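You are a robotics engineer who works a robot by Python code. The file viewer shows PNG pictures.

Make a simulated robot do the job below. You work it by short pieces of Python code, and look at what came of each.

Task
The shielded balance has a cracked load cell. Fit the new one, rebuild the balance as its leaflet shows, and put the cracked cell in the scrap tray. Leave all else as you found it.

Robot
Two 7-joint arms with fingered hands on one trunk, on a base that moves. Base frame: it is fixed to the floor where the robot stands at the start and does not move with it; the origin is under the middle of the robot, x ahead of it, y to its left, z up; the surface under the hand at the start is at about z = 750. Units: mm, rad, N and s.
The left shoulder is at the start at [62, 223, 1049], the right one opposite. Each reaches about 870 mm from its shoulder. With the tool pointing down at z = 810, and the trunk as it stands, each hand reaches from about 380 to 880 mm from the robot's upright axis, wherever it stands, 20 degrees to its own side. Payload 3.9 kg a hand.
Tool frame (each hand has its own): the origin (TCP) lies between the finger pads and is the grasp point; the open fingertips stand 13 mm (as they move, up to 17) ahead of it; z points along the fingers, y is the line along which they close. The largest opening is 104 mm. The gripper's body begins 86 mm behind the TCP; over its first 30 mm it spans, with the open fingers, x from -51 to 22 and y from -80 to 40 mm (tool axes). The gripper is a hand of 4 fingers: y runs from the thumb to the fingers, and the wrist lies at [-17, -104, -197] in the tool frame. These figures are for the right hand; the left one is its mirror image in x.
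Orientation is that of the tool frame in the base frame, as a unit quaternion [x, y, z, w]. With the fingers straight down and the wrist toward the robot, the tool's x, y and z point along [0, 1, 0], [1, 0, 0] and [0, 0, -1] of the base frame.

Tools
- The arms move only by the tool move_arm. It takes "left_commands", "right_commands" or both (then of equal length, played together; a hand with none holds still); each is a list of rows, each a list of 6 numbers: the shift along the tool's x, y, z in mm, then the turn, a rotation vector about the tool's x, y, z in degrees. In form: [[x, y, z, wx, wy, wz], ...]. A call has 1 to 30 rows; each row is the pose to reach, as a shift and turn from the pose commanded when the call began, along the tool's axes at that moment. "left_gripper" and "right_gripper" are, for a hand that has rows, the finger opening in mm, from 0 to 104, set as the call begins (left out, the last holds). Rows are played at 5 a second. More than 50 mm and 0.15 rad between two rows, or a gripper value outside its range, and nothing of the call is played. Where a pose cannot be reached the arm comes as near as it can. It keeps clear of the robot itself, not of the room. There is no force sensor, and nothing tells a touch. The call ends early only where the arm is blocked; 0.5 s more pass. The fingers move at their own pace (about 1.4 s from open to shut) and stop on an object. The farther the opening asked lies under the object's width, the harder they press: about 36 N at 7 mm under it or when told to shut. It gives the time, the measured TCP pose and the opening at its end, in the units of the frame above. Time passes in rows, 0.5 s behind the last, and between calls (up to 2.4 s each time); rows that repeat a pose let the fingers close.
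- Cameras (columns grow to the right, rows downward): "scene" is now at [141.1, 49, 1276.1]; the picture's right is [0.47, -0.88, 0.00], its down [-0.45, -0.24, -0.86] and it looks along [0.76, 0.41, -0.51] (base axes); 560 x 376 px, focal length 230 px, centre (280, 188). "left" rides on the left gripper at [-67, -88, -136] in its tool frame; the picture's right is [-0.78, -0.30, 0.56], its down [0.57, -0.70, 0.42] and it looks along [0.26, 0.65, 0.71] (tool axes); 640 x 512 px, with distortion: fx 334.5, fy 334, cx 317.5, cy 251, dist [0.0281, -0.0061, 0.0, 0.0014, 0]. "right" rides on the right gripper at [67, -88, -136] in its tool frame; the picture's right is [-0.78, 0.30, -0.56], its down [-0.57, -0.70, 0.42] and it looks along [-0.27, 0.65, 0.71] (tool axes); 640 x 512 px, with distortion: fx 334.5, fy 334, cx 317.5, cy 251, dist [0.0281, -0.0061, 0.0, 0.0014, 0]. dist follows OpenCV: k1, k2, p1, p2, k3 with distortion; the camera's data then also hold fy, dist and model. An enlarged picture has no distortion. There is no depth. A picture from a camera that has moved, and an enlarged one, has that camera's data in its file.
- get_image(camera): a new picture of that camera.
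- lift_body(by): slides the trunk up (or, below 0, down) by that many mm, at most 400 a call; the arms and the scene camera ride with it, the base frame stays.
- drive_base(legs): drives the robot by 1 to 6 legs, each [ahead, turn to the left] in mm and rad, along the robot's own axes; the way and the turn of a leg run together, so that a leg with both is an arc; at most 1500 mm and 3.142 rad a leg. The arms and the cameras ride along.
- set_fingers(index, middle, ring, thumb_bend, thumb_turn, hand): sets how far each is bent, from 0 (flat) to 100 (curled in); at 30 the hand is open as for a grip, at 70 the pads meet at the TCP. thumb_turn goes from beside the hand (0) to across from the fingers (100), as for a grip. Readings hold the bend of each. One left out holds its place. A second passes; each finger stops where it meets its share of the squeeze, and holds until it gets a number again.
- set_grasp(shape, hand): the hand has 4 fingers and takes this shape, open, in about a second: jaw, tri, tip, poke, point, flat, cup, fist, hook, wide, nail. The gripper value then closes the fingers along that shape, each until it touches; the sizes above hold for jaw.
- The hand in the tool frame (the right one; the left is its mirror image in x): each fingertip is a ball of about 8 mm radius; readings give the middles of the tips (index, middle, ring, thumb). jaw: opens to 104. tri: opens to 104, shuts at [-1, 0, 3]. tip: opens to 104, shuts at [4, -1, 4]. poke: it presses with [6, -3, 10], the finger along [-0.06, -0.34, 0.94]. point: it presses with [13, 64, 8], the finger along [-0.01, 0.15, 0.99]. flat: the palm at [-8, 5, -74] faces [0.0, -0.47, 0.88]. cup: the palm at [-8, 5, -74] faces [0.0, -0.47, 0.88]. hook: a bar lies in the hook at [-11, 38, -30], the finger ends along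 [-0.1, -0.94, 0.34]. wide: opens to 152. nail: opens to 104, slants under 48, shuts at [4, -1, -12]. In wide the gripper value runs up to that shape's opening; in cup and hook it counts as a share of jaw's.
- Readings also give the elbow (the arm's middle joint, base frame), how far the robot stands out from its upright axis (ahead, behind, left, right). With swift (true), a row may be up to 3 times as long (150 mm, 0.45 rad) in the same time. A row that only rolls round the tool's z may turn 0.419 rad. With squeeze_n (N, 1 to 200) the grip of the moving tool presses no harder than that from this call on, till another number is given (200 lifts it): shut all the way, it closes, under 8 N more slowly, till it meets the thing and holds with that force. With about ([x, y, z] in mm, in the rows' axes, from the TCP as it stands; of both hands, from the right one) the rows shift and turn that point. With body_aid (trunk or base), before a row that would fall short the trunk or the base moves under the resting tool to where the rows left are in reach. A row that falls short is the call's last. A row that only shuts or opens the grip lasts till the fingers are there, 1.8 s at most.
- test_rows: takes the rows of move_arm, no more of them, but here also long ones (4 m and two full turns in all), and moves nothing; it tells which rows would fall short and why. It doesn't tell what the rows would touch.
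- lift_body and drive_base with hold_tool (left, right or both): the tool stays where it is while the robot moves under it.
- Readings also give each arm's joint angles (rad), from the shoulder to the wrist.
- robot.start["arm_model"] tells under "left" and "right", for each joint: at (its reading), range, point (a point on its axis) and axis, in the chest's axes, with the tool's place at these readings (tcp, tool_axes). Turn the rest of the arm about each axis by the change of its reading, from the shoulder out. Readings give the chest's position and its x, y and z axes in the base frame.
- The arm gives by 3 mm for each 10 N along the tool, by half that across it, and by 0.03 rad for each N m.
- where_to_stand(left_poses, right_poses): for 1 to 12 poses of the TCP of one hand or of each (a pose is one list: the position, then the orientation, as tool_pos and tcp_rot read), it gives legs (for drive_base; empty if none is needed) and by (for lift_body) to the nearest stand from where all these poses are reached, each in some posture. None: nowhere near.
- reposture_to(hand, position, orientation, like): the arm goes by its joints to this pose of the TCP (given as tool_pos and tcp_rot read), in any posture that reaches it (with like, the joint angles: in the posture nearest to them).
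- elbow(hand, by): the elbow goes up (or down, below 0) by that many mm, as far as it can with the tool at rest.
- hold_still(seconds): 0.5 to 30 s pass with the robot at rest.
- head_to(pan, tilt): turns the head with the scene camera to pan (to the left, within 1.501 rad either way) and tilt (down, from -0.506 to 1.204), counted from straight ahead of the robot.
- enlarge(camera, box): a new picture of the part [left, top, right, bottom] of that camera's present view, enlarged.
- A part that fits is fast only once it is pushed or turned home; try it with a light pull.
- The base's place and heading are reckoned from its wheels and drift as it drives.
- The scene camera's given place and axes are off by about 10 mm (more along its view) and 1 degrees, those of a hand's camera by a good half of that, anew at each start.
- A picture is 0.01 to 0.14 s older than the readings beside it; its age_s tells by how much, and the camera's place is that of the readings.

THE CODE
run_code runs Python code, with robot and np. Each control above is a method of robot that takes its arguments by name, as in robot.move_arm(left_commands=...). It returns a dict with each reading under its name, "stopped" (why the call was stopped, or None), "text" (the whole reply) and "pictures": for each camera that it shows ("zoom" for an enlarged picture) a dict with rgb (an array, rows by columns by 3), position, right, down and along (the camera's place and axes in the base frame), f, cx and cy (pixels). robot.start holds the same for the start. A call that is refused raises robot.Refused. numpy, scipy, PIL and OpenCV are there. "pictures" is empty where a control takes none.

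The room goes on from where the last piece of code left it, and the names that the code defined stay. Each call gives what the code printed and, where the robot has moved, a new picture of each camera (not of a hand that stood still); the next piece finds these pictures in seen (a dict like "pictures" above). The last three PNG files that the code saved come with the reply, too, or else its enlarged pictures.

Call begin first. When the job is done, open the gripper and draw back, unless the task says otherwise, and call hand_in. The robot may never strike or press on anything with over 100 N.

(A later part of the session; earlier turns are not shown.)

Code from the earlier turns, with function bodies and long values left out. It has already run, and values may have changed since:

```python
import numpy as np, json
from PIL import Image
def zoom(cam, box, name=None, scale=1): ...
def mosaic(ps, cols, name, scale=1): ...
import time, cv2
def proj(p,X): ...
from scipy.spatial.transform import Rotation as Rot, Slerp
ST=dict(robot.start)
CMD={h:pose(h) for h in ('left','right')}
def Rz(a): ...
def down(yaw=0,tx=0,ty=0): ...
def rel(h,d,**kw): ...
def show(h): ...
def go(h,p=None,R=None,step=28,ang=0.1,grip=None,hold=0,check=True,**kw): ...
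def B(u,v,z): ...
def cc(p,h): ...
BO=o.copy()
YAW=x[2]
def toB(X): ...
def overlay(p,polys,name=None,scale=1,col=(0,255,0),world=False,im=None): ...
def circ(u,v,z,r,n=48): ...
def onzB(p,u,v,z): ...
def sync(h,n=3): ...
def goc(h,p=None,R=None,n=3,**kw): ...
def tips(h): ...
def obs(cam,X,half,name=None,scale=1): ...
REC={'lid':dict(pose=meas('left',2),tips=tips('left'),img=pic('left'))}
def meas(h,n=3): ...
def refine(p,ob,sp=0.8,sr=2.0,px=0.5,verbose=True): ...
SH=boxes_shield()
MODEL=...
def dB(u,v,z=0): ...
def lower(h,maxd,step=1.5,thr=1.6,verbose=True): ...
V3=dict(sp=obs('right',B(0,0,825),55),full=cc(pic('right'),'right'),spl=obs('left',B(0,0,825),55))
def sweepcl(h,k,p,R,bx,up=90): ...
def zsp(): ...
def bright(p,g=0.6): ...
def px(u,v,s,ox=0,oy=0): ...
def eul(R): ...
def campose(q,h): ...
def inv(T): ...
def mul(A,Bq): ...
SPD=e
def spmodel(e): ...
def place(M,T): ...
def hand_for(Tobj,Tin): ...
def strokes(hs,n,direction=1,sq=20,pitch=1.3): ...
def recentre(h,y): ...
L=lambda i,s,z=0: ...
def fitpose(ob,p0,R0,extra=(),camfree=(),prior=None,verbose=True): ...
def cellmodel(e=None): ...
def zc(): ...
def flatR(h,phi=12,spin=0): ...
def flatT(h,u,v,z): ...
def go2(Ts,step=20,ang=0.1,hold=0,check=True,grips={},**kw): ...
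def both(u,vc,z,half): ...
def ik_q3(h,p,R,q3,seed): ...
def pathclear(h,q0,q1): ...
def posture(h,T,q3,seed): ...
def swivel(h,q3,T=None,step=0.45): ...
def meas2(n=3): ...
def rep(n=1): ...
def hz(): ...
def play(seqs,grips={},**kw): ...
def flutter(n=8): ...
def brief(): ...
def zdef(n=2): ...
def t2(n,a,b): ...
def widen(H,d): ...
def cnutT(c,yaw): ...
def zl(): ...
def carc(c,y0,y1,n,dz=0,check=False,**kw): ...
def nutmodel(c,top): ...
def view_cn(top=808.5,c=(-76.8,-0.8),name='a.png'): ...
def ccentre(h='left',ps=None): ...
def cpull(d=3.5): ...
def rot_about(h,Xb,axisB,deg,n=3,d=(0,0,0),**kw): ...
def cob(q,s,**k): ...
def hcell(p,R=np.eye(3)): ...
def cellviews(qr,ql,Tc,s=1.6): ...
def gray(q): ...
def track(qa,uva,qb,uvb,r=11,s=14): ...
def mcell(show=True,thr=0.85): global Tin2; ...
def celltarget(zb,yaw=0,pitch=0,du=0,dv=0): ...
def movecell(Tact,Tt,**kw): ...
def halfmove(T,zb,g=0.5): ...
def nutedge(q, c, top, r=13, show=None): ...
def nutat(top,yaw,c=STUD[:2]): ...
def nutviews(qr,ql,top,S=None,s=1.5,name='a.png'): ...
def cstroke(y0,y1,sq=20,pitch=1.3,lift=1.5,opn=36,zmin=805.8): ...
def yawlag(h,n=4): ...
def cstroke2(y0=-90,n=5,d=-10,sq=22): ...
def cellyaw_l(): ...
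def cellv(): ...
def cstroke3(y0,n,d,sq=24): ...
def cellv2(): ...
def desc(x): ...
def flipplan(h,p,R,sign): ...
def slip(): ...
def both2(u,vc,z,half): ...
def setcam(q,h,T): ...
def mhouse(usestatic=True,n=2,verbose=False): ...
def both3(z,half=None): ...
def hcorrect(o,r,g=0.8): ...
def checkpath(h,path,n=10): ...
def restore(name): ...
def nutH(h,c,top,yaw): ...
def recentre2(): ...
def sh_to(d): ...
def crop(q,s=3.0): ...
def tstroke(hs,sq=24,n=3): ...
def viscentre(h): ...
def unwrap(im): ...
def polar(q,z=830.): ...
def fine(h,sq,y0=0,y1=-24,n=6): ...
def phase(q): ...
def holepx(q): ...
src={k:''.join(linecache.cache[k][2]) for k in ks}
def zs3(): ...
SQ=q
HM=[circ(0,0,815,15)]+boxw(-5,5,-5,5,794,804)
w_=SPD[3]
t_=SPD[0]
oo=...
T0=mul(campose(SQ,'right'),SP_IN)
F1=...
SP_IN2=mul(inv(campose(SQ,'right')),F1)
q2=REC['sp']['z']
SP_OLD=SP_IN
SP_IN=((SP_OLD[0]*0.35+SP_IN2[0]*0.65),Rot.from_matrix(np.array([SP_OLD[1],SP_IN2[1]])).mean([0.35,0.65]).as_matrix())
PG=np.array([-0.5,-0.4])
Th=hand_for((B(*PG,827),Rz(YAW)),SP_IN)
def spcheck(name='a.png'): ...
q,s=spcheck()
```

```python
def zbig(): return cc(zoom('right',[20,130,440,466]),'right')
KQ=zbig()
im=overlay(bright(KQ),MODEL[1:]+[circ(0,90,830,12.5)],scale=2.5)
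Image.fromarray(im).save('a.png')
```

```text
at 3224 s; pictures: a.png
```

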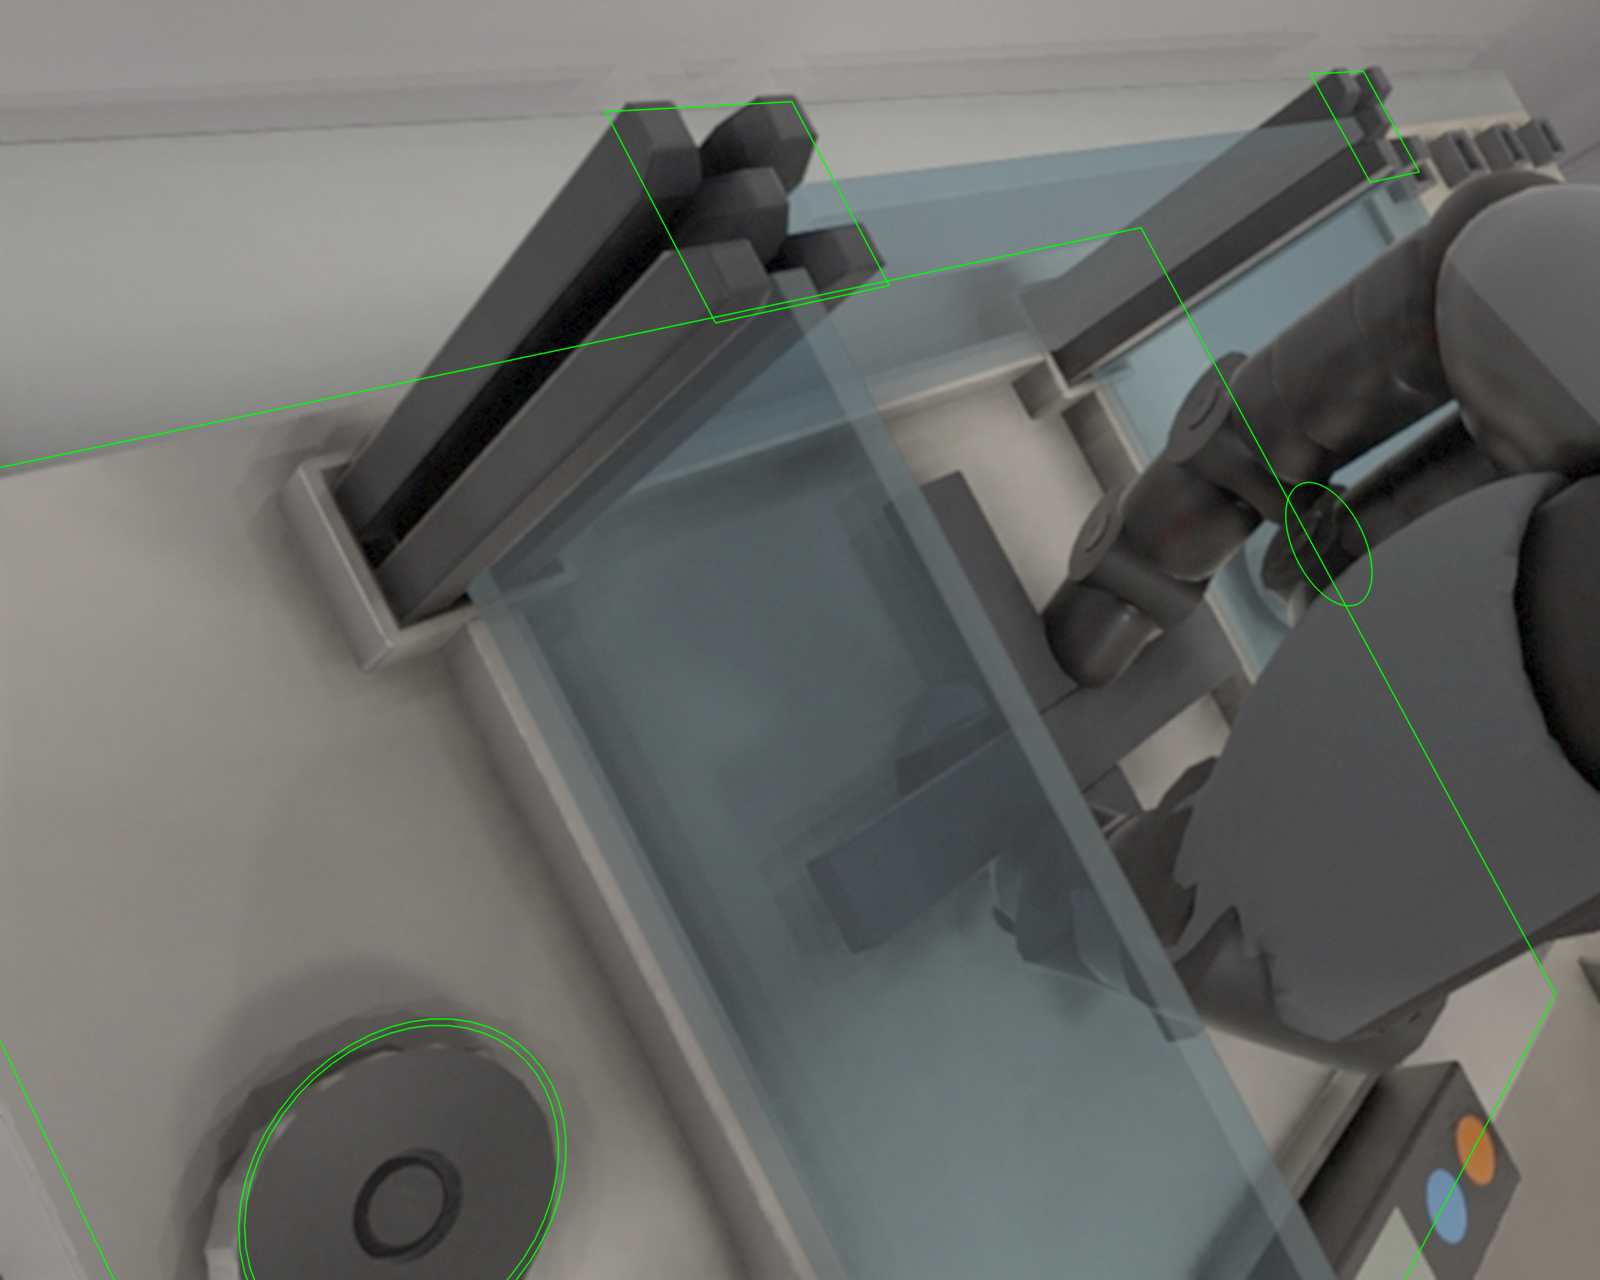

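```python
KQ2=refine(KQ,[((0,90,830),px(407,1204,2.5)),((57.5,57.5,892),px(768,197,2.5)),((57.5,-57.5,892),px(1366,122,2.5))],sp=1.2,sr=2.0,px=1.0)
FE=[(onzB(KQ2,*px(u,v,2.5),z),px(u,v,2.5)) for u,v,z in [(407,1204,830),(768,197,892),(735,270,894),(660,135,894),(397,628,824),(1345,90,894),(1068,385,824),(1475,1150,837),(1446,1206,837),(305,470,825)]]
def vpose(K=None,F=None):
    q=zbig();st=[]
    for X,uv in FE:
        pr=proj(q,B(*X))[0]
        if not(12<pr[0]<628 and 12<pr[1]<500): continue
        u,sc=track(KQ,uv,q,pr,r=13,s=12)
        if sc>0.8: st.append((X,u))
    q2=refine(q,st,sp=1.5,sr=3,verbose=False);return campose(q2,'right'),len(st),q2
def sprep():
    T,n,q2=vpose();Ts=mul(T,SP_IN);bt=toB(Ts[0]+Ts[1]@[0,0,-SPD[2]])
    print('cmd z',round(CMD['right'][0][2],1),'top',toB(Ts[0]).round(2),'bottom',bt.round(2),eul(Ts[1]).round(1),n,ST['right_width']);return bt
bt=sprep()
rel('right',(0,0,2),check=False,hold=1);bt=sprep()
for i in range(2):
    rel('right',dB(-bt[0]*0.8,-bt[1]*0.8,0),check=False,hold=1);bt=sprep()
```

```text
refine [-1.51 -0.09  3.    1.33  1.74 -0.06] res 4.74
cmd z 840.6 top [ -0.45   0.55 834.89] bottom [ -0.45   0.61 802.14] [0.3 0.  0.1] 10 16.5
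cmd z 842.6 top [ -0.43   1.15 837.36] bottom [ -0.37   1.24 804.62] [ 0.3 -0.1  0.2] 10 16.5
cmd z 842.6 top [ -0.25  -1.11 837.47] bottom [ -0.23  -1.06 804.73] [ 0.3 -0.   0.1] 10 16.5
cmd z 842.6 top [ -0.32  -1.2  837.31] bottom [ -0.31  -1.15 804.56] [ 0.2 -0.   0.1] 10 16.5
at 3227 s; pictures: scene, 5568_zoom.png, 5570_zoom.png, 5572_zoom.png
```

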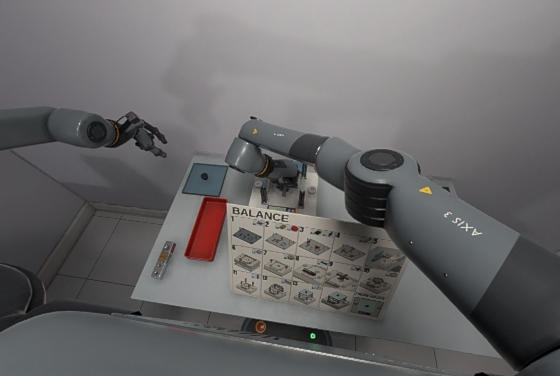

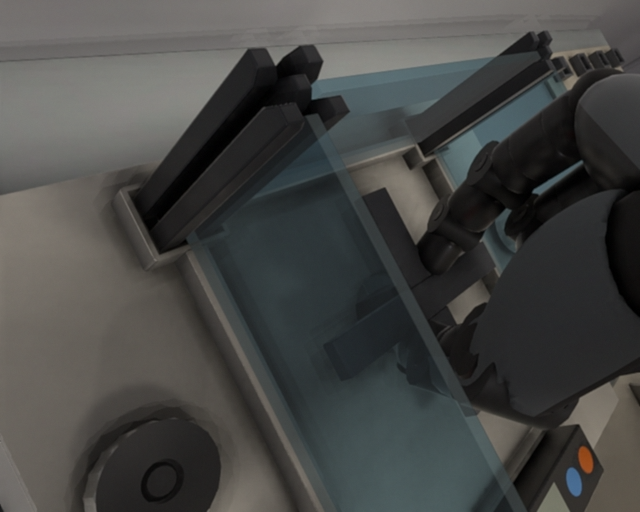

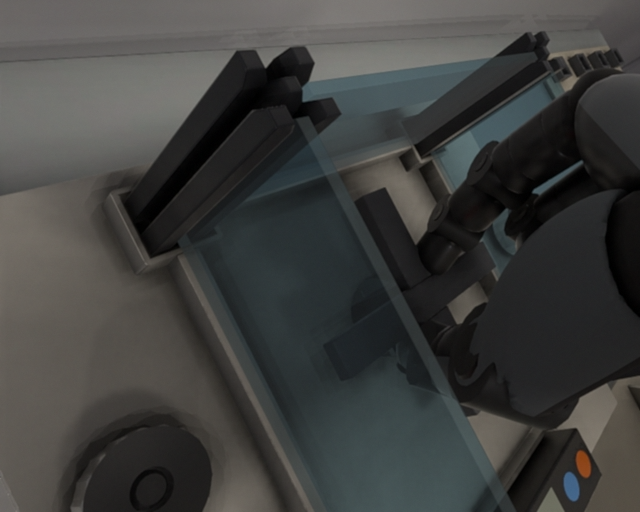

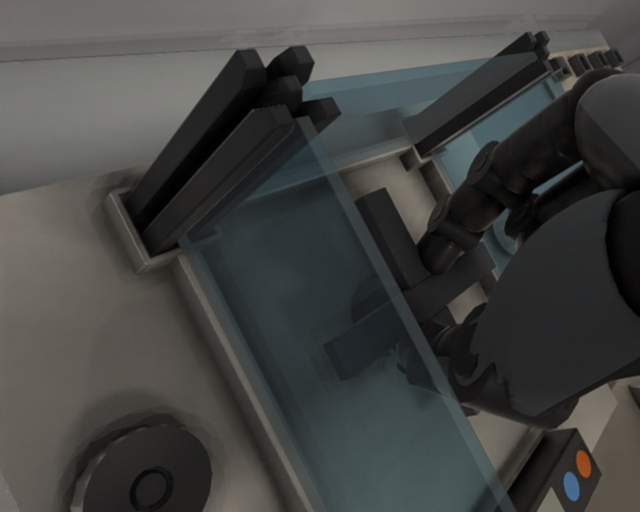

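```python
rel('right',dB(0.2,0.3,0),check=False)
z0=None
for i in range(11):
    rel('right',(0,0,-1.5),check=False,hold=1);bt=sprep()
    lag=bt[2]-CMD['right'][0][2]
    if z0 is None: z0=lag
    if lag-z0>1.5: print('lag',lag-z0);break
q,s=spcheck()
```

```text
cmd z 841.1 top [  0.64  -0.25 836.27] bottom [  0.64  -0.22 803.52] [ 0.2 -0.   0.1] 10 16.5
cmd z 839.6 top [ -0.18  -0.31 833.72] bottom [ -0.19  -0.26 800.97] [0.3 0.  0.1] 10 15.3
cmd z 838.1 top [ -0.2   -0.23 832.64] bottom [ -0.2   -0.19 799.89] [ 0.3 -0.   0.1] 10 15.3
cmd z 836.6 top [ -0.86  -0.46 830.9 ] bottom [ -0.84  -0.42 798.16] [ 0.3 -0.   0.1] 10 15.3
cmd z 835.1 top [ -0.76  -0.76 829.83] bottom [ -0.74  -0.72 797.08] [ 0.3 -0.   0.1] 10 15.3
cmd z 833.6 top [  0.08  -0.06 828.7 ] bottom [  0.1   -0.03 795.96] [ 0.3 -0.   0.1] 10 15.3
cmd z 832.1 top [ -0.06  -0.14 826.28] bottom [ -0.06  -0.12 793.53] [ 0.3 -0.   0. ] 10 15.4
cmd z 830.6 top [  0.41  -0.09 825.55] bottom [  0.39  -0.02 792.8 ] [0.3 0.  0.1] 10 16.7
cmd z 829.1 top [  0.67   0.13 824.7 ] bottom [  0.71   0.17 791.95] [ 0.3 -0.1  0.1] 10 15.0
cmd z 827.6 top [  0.87  -0.01 824.95] bottom [  0.95   0.01 792.21] [ 0.3 -0.1  0. ] 10 13.4
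lag 2.181139076724776
[ -0.77   0.02 827.23] [ 0.22 -0.13  0.01] [  0.11  -0.28 828.  ]
at 3234 s; pictures: scene, right, a.png
```

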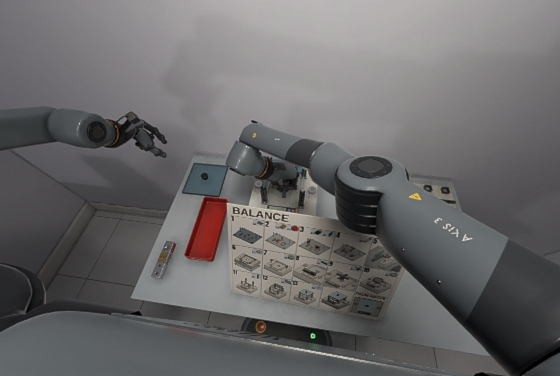

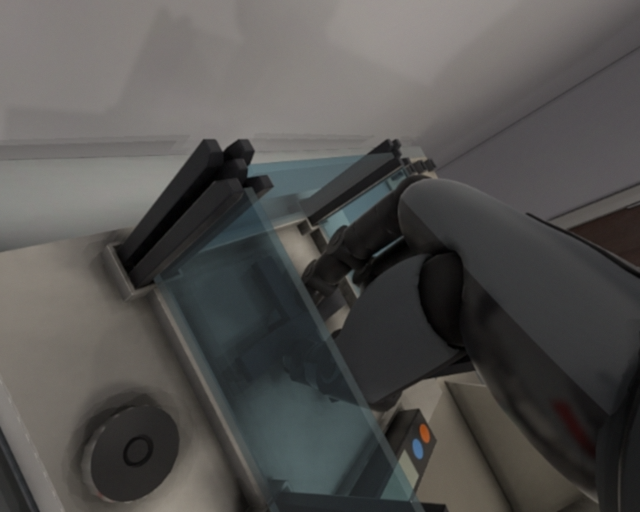

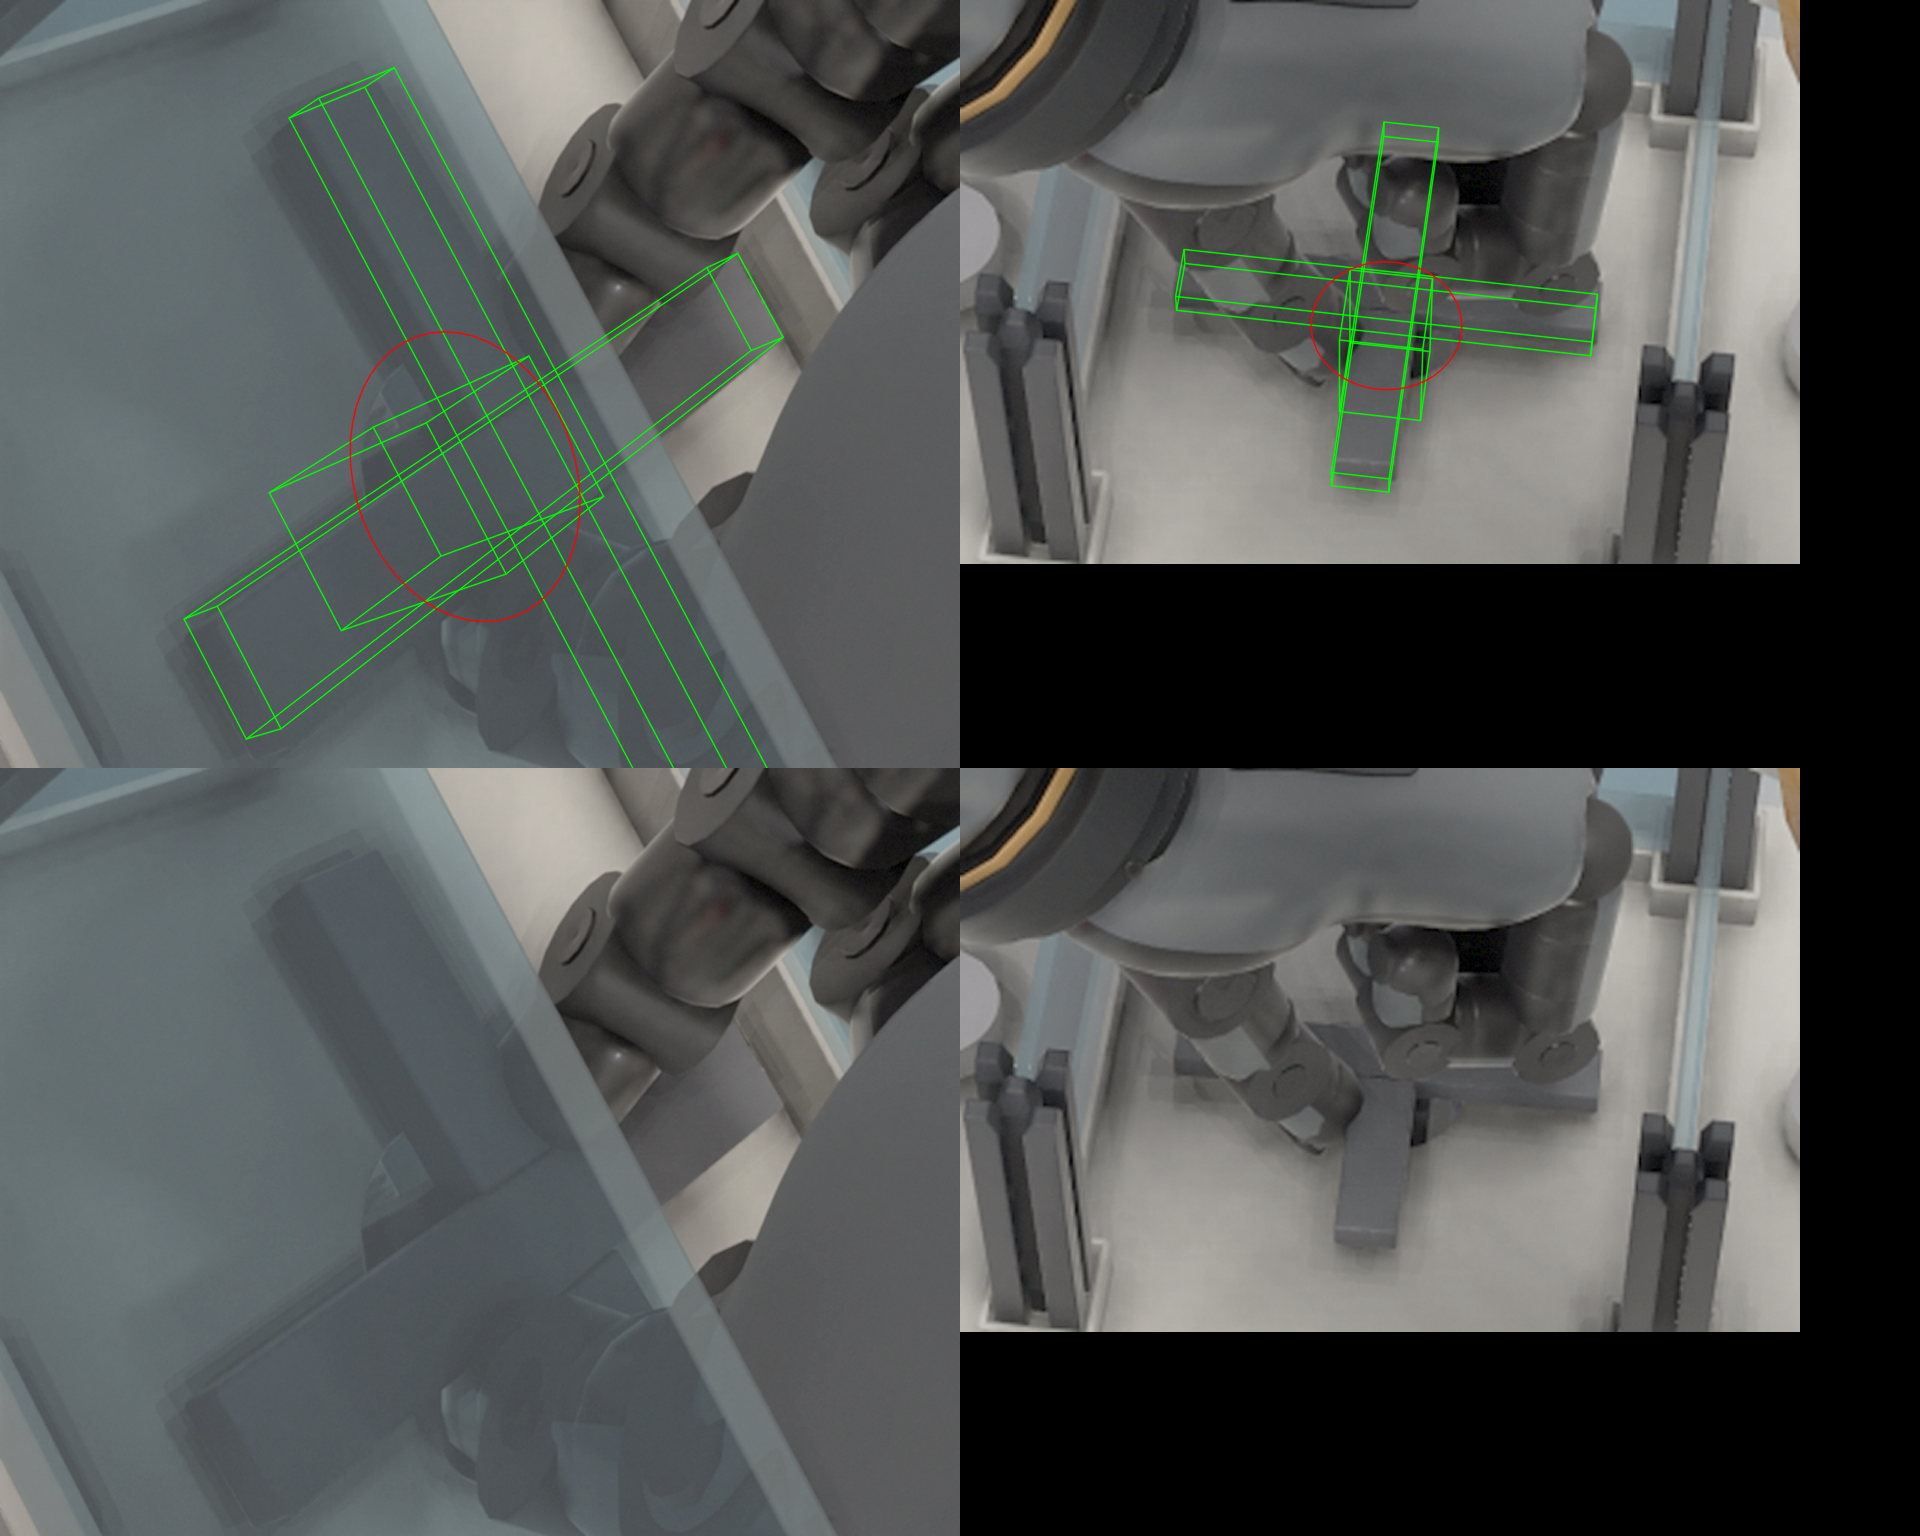

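```python
rel('right',(0,0,2.5),check=False)
go('right',grip=28,hold=6,check=False)
go('right',*REC['sp']['cmd'],step=2,ang=0.03,check=False,hold=1);sync('right',3);go('right',*REC['sp']['cmd'],check=False,hold=1)
q=zsp();r0=REC['sp_pre']
SM=place(spmodel(SPD),(B(-.5,-.5,827),Rz(YAW)))
mosaic([cv2.resize(bright(x,0.5)['rgb'],None,fx=1.45,fy=1.45,interpolation=cv2.INTER_CUBIC) for x in (r0,q)]+[overlay(bright(x,0.5),SM,world=True,scale=1.45) for x in (r0,q)],2,'a.png');print(toB(r0['position']),toB(q['position']))
```

```text
[ 10.53 116.85 964.1 ] [ 14.07 118.38 964.48]
at 3240 s; pictures: scene, right, a.png
```

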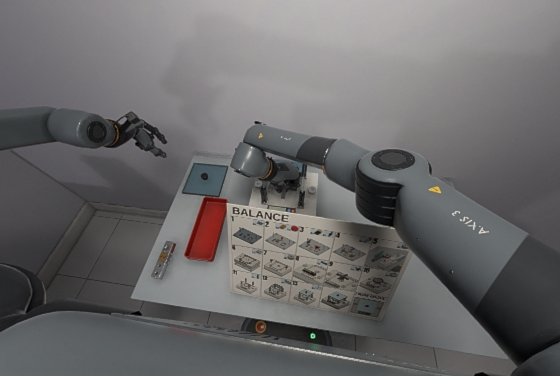

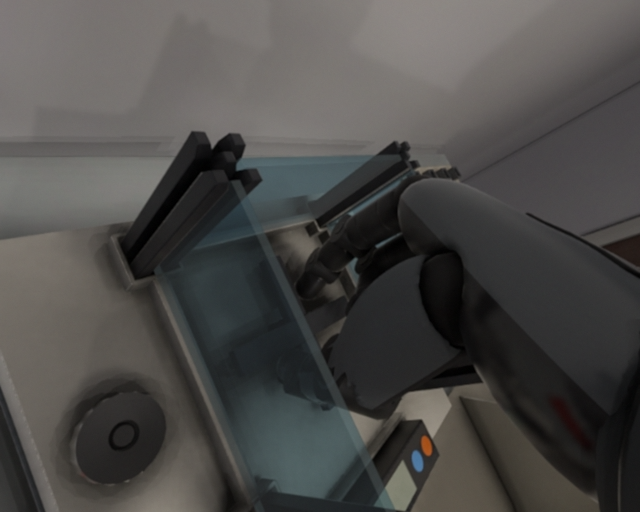

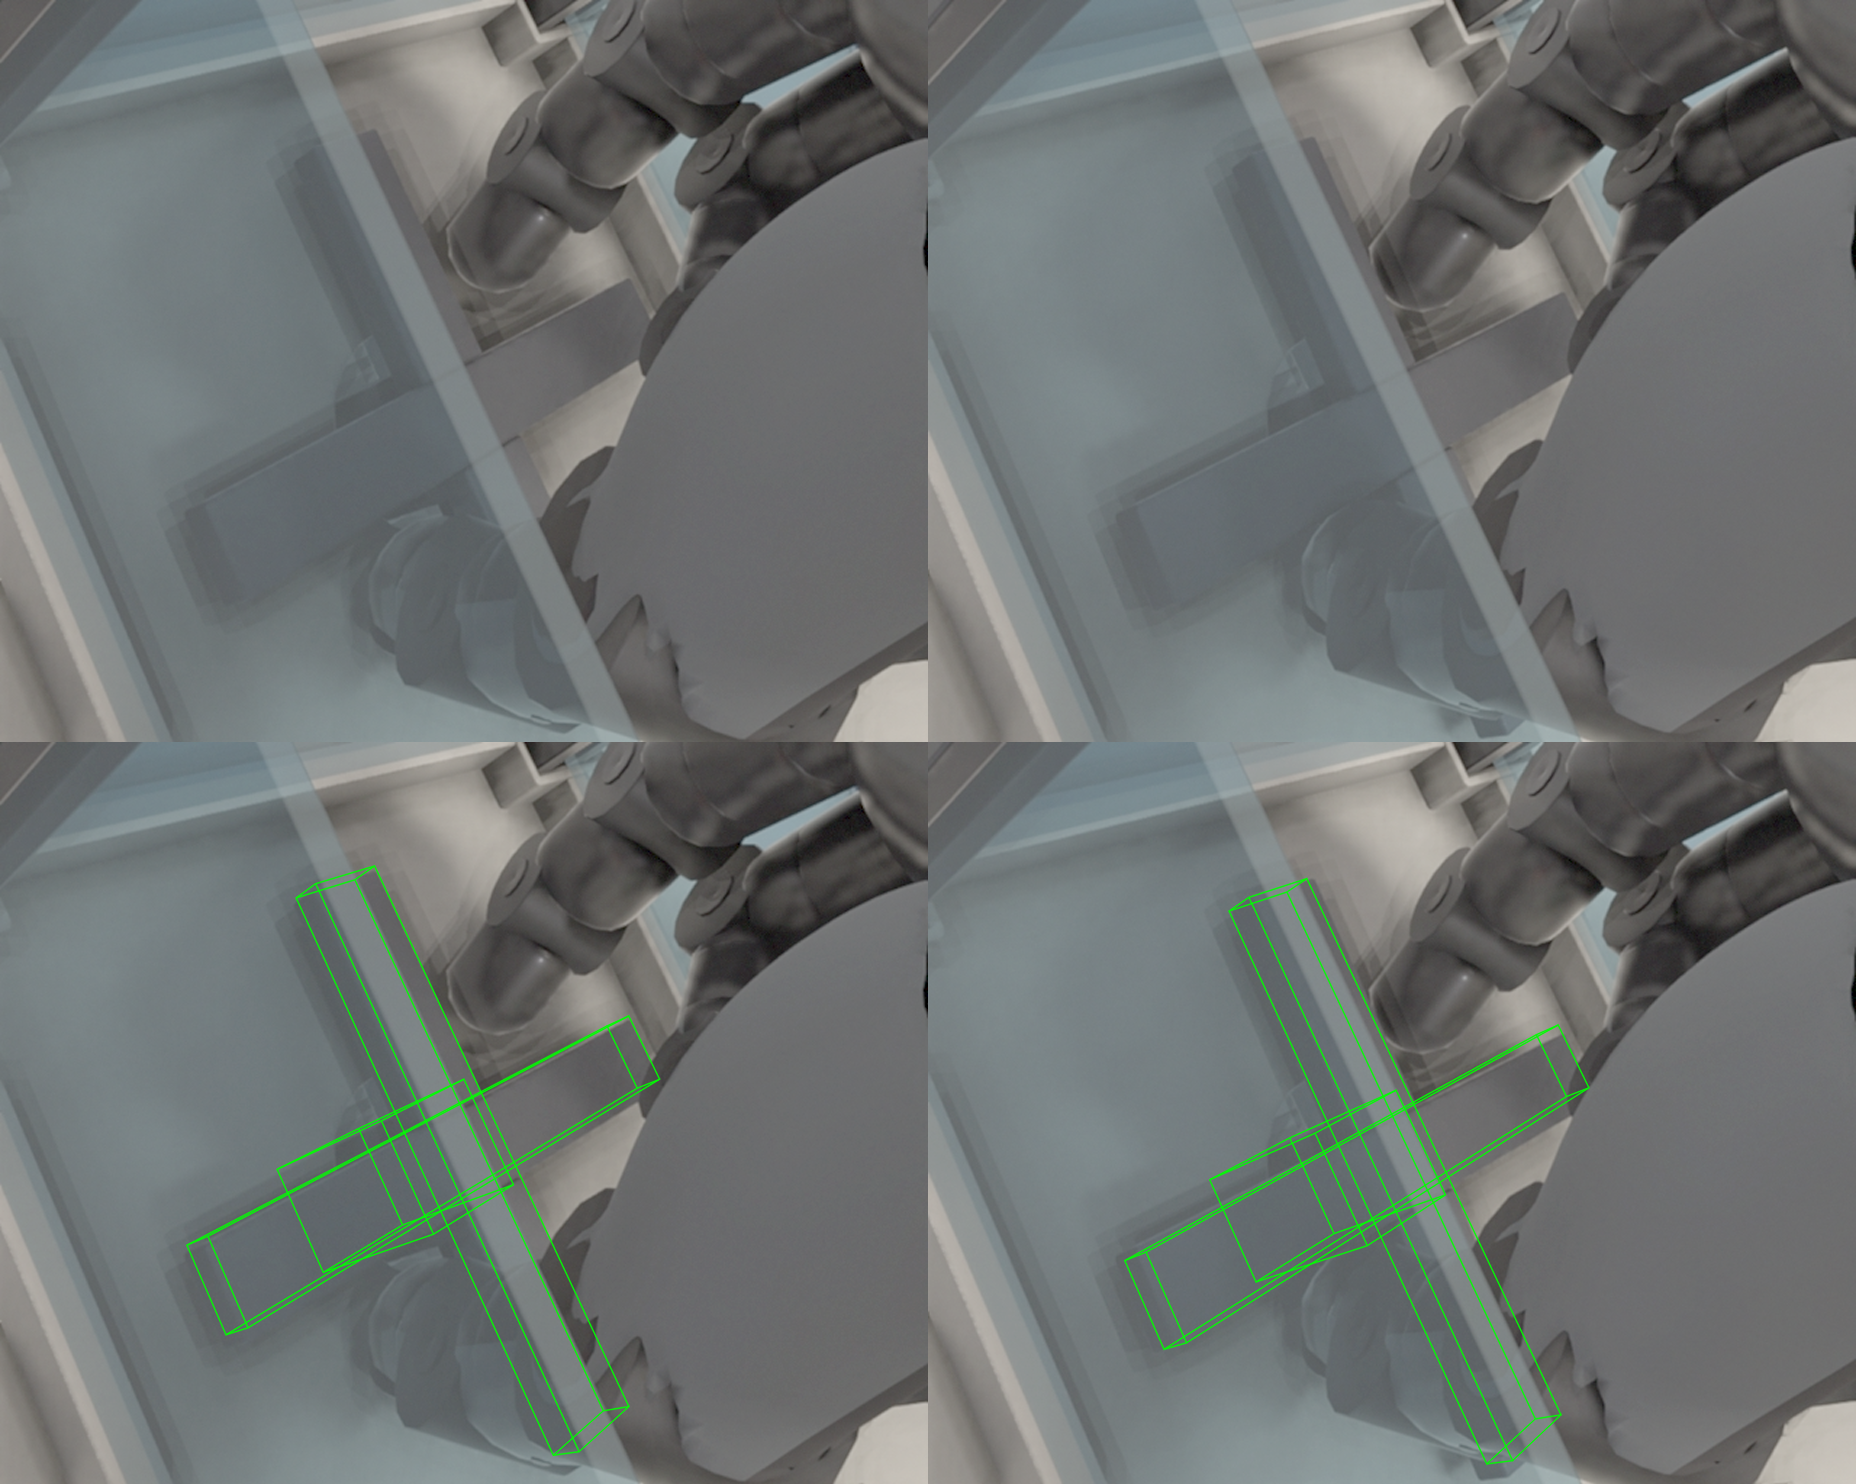

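```python
rel('right',(0,0,24),step=4,check=False);rel('right',(0,0,70),step=7);rel('right',(0,0,40),step=14)
go('right',B(10,-50,960),down(YAW-10,20));show('right');sync('right',1)
go('right',B(10,-50,960),down(YAW-10,20),hold=1)
q=obs('right',B(0,0,825),55)
mosaic([bright(V3['sp']),bright(q),overlay(bright(V3['sp']),SM+HM[:1],world=True),overlay(bright(q),SM,world=True)],2,'a.png',1.3)
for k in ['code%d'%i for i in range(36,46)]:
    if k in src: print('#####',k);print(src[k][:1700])
```

```text
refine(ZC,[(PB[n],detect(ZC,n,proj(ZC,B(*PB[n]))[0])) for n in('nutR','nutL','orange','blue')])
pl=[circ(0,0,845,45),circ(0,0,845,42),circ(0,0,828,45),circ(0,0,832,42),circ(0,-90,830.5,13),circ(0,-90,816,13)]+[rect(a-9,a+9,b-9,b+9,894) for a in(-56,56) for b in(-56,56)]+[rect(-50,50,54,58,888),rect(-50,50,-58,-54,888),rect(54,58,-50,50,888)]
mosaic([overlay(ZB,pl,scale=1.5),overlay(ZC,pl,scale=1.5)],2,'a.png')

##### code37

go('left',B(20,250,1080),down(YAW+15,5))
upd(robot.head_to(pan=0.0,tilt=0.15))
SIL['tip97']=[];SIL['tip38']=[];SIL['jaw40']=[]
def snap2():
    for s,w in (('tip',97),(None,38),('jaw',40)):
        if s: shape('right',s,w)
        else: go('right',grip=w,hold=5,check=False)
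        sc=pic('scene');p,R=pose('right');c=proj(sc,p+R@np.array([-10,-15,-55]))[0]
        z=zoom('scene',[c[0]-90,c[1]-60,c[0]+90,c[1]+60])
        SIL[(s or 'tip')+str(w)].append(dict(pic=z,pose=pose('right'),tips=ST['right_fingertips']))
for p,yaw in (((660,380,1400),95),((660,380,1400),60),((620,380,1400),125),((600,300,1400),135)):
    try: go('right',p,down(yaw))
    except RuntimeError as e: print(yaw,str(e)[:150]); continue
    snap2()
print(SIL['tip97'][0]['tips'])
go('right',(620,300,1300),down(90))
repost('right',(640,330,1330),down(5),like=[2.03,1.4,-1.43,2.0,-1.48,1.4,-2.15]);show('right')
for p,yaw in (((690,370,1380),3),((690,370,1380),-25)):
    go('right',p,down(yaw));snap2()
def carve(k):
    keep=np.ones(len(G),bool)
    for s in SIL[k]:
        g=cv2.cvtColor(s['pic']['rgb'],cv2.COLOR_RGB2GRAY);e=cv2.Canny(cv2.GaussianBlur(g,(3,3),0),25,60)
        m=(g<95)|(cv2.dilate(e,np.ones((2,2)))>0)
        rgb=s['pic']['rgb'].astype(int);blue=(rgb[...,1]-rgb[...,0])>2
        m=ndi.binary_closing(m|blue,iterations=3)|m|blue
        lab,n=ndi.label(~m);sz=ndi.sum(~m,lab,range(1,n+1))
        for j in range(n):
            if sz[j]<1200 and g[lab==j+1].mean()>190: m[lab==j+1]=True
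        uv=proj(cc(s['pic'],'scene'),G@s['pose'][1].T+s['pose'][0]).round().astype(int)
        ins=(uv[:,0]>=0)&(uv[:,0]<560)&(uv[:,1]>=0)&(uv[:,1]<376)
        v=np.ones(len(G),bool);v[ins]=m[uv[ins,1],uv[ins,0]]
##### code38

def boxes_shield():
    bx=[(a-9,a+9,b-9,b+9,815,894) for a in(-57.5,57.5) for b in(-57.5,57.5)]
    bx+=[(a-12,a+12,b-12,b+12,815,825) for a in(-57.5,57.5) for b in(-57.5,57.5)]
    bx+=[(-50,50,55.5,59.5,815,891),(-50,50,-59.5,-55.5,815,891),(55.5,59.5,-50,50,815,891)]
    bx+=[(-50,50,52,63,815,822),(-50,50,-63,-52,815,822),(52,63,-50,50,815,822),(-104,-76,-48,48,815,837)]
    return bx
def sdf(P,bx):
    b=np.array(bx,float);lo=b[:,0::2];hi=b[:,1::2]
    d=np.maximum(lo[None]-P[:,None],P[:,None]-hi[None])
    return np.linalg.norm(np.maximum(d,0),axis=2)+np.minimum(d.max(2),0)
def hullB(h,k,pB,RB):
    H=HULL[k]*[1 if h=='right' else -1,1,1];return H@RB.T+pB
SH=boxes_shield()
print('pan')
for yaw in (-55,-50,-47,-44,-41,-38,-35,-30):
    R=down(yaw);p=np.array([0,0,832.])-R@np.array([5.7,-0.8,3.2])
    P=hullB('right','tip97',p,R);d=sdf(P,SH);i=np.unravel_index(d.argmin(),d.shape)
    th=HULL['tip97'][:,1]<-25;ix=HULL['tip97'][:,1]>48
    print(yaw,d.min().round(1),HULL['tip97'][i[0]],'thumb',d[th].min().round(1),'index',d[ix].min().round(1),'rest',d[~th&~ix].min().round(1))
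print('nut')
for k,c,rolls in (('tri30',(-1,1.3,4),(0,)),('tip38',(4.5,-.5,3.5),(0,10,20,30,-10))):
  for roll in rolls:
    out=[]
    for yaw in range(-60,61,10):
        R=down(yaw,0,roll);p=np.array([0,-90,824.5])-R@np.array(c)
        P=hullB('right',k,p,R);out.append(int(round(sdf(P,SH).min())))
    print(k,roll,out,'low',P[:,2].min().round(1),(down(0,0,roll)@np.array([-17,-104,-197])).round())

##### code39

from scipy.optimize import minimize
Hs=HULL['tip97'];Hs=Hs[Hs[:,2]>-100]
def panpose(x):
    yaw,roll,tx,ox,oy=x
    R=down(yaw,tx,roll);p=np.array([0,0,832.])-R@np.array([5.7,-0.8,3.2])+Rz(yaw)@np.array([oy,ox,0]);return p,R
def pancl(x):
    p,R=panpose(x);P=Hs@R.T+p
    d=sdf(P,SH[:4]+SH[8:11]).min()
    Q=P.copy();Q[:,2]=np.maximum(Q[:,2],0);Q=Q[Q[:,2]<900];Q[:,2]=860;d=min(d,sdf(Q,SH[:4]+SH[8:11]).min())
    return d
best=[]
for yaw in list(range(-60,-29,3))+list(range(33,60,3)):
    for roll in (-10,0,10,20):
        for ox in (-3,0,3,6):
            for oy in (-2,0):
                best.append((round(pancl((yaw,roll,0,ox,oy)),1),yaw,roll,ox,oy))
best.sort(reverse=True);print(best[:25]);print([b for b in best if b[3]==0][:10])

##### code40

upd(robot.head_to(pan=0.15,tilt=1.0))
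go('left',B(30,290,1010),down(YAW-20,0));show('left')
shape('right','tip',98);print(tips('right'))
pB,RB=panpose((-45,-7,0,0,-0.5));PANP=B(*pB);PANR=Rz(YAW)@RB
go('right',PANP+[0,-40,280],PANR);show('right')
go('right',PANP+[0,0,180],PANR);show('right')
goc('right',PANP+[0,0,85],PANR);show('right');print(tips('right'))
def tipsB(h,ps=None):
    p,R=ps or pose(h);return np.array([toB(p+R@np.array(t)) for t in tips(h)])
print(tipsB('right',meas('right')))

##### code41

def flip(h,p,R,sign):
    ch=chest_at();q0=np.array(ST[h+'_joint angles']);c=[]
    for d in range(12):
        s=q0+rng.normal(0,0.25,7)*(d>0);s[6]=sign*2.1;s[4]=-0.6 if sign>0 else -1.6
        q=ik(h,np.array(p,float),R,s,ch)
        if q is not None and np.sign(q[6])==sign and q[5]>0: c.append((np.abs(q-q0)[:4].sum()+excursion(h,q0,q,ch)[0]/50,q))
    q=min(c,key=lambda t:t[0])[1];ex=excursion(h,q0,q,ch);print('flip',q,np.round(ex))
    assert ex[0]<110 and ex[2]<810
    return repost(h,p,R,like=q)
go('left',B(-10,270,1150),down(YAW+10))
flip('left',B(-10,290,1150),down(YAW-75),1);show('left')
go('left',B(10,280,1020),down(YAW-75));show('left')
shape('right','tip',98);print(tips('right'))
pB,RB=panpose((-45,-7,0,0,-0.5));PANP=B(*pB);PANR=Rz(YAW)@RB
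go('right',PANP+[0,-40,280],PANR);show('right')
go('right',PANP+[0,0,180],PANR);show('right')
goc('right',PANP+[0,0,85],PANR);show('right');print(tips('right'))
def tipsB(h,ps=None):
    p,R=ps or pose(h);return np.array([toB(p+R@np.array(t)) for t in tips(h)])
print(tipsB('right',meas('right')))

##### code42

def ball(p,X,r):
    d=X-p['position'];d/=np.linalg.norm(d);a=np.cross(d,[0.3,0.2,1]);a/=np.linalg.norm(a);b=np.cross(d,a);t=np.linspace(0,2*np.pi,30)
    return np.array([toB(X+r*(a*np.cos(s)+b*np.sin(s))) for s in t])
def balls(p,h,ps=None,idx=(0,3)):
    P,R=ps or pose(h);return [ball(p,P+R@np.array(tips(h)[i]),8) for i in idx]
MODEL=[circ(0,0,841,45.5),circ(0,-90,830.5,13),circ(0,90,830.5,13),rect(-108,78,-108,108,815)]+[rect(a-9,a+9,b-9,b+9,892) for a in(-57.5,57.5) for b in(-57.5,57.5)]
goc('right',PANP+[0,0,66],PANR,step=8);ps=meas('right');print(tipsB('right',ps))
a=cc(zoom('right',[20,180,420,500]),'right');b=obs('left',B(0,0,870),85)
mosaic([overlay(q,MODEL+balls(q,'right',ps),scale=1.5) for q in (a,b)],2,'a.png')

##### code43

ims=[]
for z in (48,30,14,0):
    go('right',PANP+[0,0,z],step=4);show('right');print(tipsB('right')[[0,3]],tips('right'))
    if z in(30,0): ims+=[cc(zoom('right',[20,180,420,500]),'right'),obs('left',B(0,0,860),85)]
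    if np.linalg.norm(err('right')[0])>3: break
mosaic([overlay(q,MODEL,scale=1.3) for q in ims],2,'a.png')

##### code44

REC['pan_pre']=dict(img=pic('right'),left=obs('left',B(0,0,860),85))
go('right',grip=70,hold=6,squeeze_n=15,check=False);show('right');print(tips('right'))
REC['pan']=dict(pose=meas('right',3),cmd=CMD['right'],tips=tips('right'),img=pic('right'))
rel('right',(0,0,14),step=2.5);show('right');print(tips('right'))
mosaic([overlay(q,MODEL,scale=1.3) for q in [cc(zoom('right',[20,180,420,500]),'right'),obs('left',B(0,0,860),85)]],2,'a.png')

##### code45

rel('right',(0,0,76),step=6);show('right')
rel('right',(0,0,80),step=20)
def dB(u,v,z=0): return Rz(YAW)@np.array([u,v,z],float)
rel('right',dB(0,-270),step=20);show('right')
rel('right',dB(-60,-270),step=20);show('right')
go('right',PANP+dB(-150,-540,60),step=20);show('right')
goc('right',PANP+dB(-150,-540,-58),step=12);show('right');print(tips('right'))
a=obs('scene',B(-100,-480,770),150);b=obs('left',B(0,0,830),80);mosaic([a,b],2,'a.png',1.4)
at 3248 s; pictures: scene, right, a.png
```

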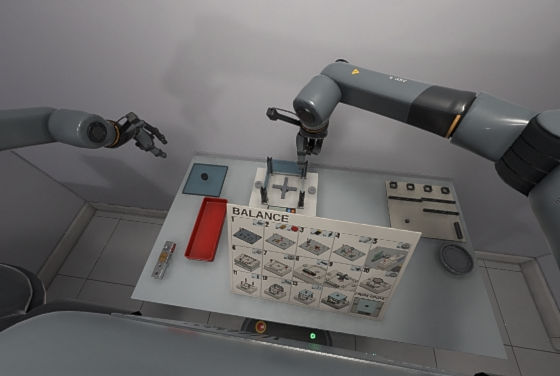

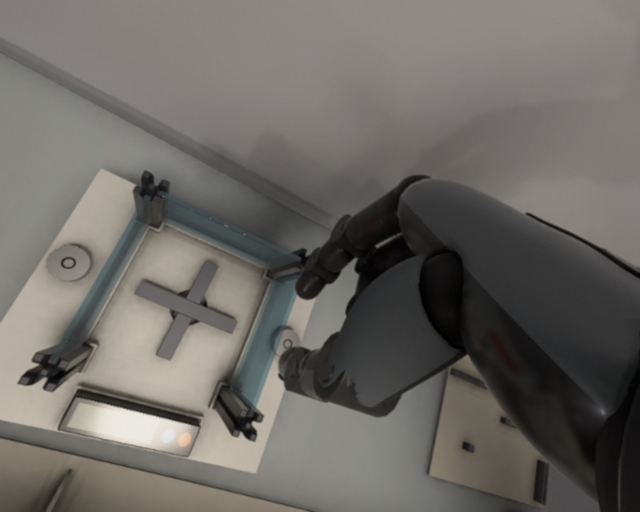

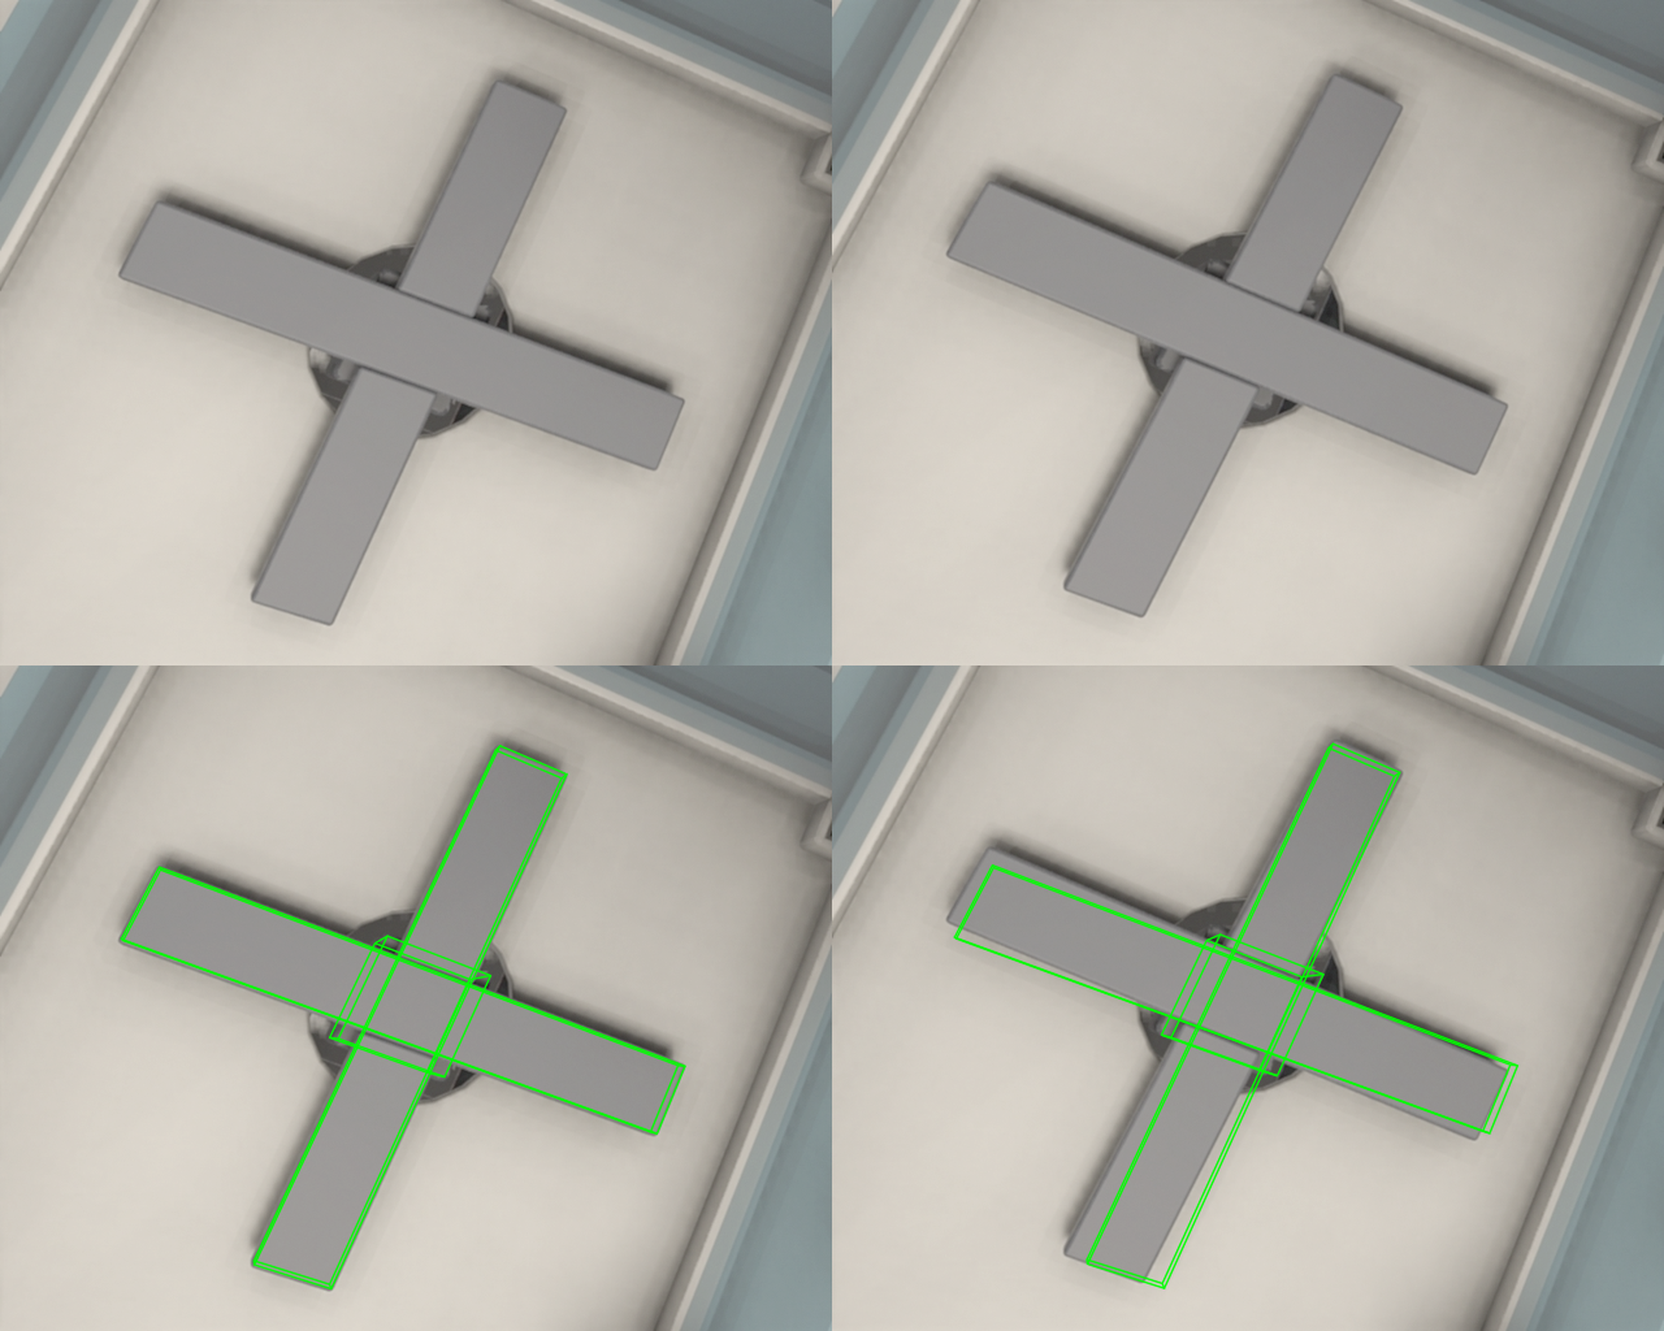

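```python
def spyaw(q):
    th=np.radians(np.arange(0,360,0.1));g=cv2.cvtColor(q['rgb'],cv2.COLOR_RGB2GRAY).astype(np.float32);out=[]
    for r_ in (30,36):
        P=np.c_[r_*np.cos(th),r_*np.sin(th),np.full(len(th),826.)]@Rz(YAW).T+BO
        uv=proj(q,P).astype(np.float32);v=cv2.remap(g,uv[None,:,0].copy(),uv[None,:,1].copy(),cv2.INTER_LINEAR)[0]
        m=v<(np.percentile(v,8)+np.percentile(v,60))/2
        o=[]
        for a in (0,90,180,270):
            d=(np.degrees(th)-a+180)%360-180;s_=m&(abs(d)<22);o.append(d[s_].mean())
        out.append(o)
    return np.round(out,1),np.mean(out).round(2)
print(spyaw(V3['sp']),spyaw(q))
go('right',grip=33,hold=2,check=False)
Tq=hand_for((B(-0.3,-0.3,827.3),Rz(YAW+2.0)),SP_IN)
go('right',Tq[0]+[0,0,135],Tq[1],step=20)
goc('right',Tq[0]+[0,0,85],Tq[1],step=12)
goc('right',Tq[0]+[0,0,22],Tq[1],step=6);show('right')
go('right',*Tq,step=4,check=False,hold=1);sprep()
s0=obs('scene',B(0,0,830),55)
go('right',grip=5,hold=8,squeeze_n=6,check=False);s1=obs('scene',B(0,0,830),55);print(ST['right_width'])
SM0=place(spmodel(SPD),(B(0,0,827),Rz(YAW)))
mosaic([overlay(bright(x),SM0[:2]+SM0[6:8],world=True,scale=1.7) for x in (s0,s1)],2,'a.png')
```

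```text
(array([[-0.2, -1.2, -0.6,  1.8],
       [-0.3, -0.9, -0.6,  1.4]]), np.float64(-0.1)) (array([[ 0.3, -4.3, -6. , -0. ],
       [-0.3, -4. , -5.4, -0.5]]), np.float64(-2.57))
right tcp [704.8 491.6 852.2] err [0.98 0.05 0.31] [ 0.21 -0.07  0.05] w 31.5 q [ 1.28 -0.09 -1.49  0.64 -2.31  1.63 -1.11] elbow [517.2, 305.1, 1198.0] {'wrist': 79, 'fore': 91, 'upper': 125, 'hand': 87, 'cam': 170} chest [172.4, 378.2, 1291.7]
cmd z 829.9 top [  0.81   0.2  825.51] bottom [  0.9    0.29 792.76] [ 2.1 -0.2  0.2] 10 31.5
21.1
at 3262 s; pictures: scene, right, a.png
```

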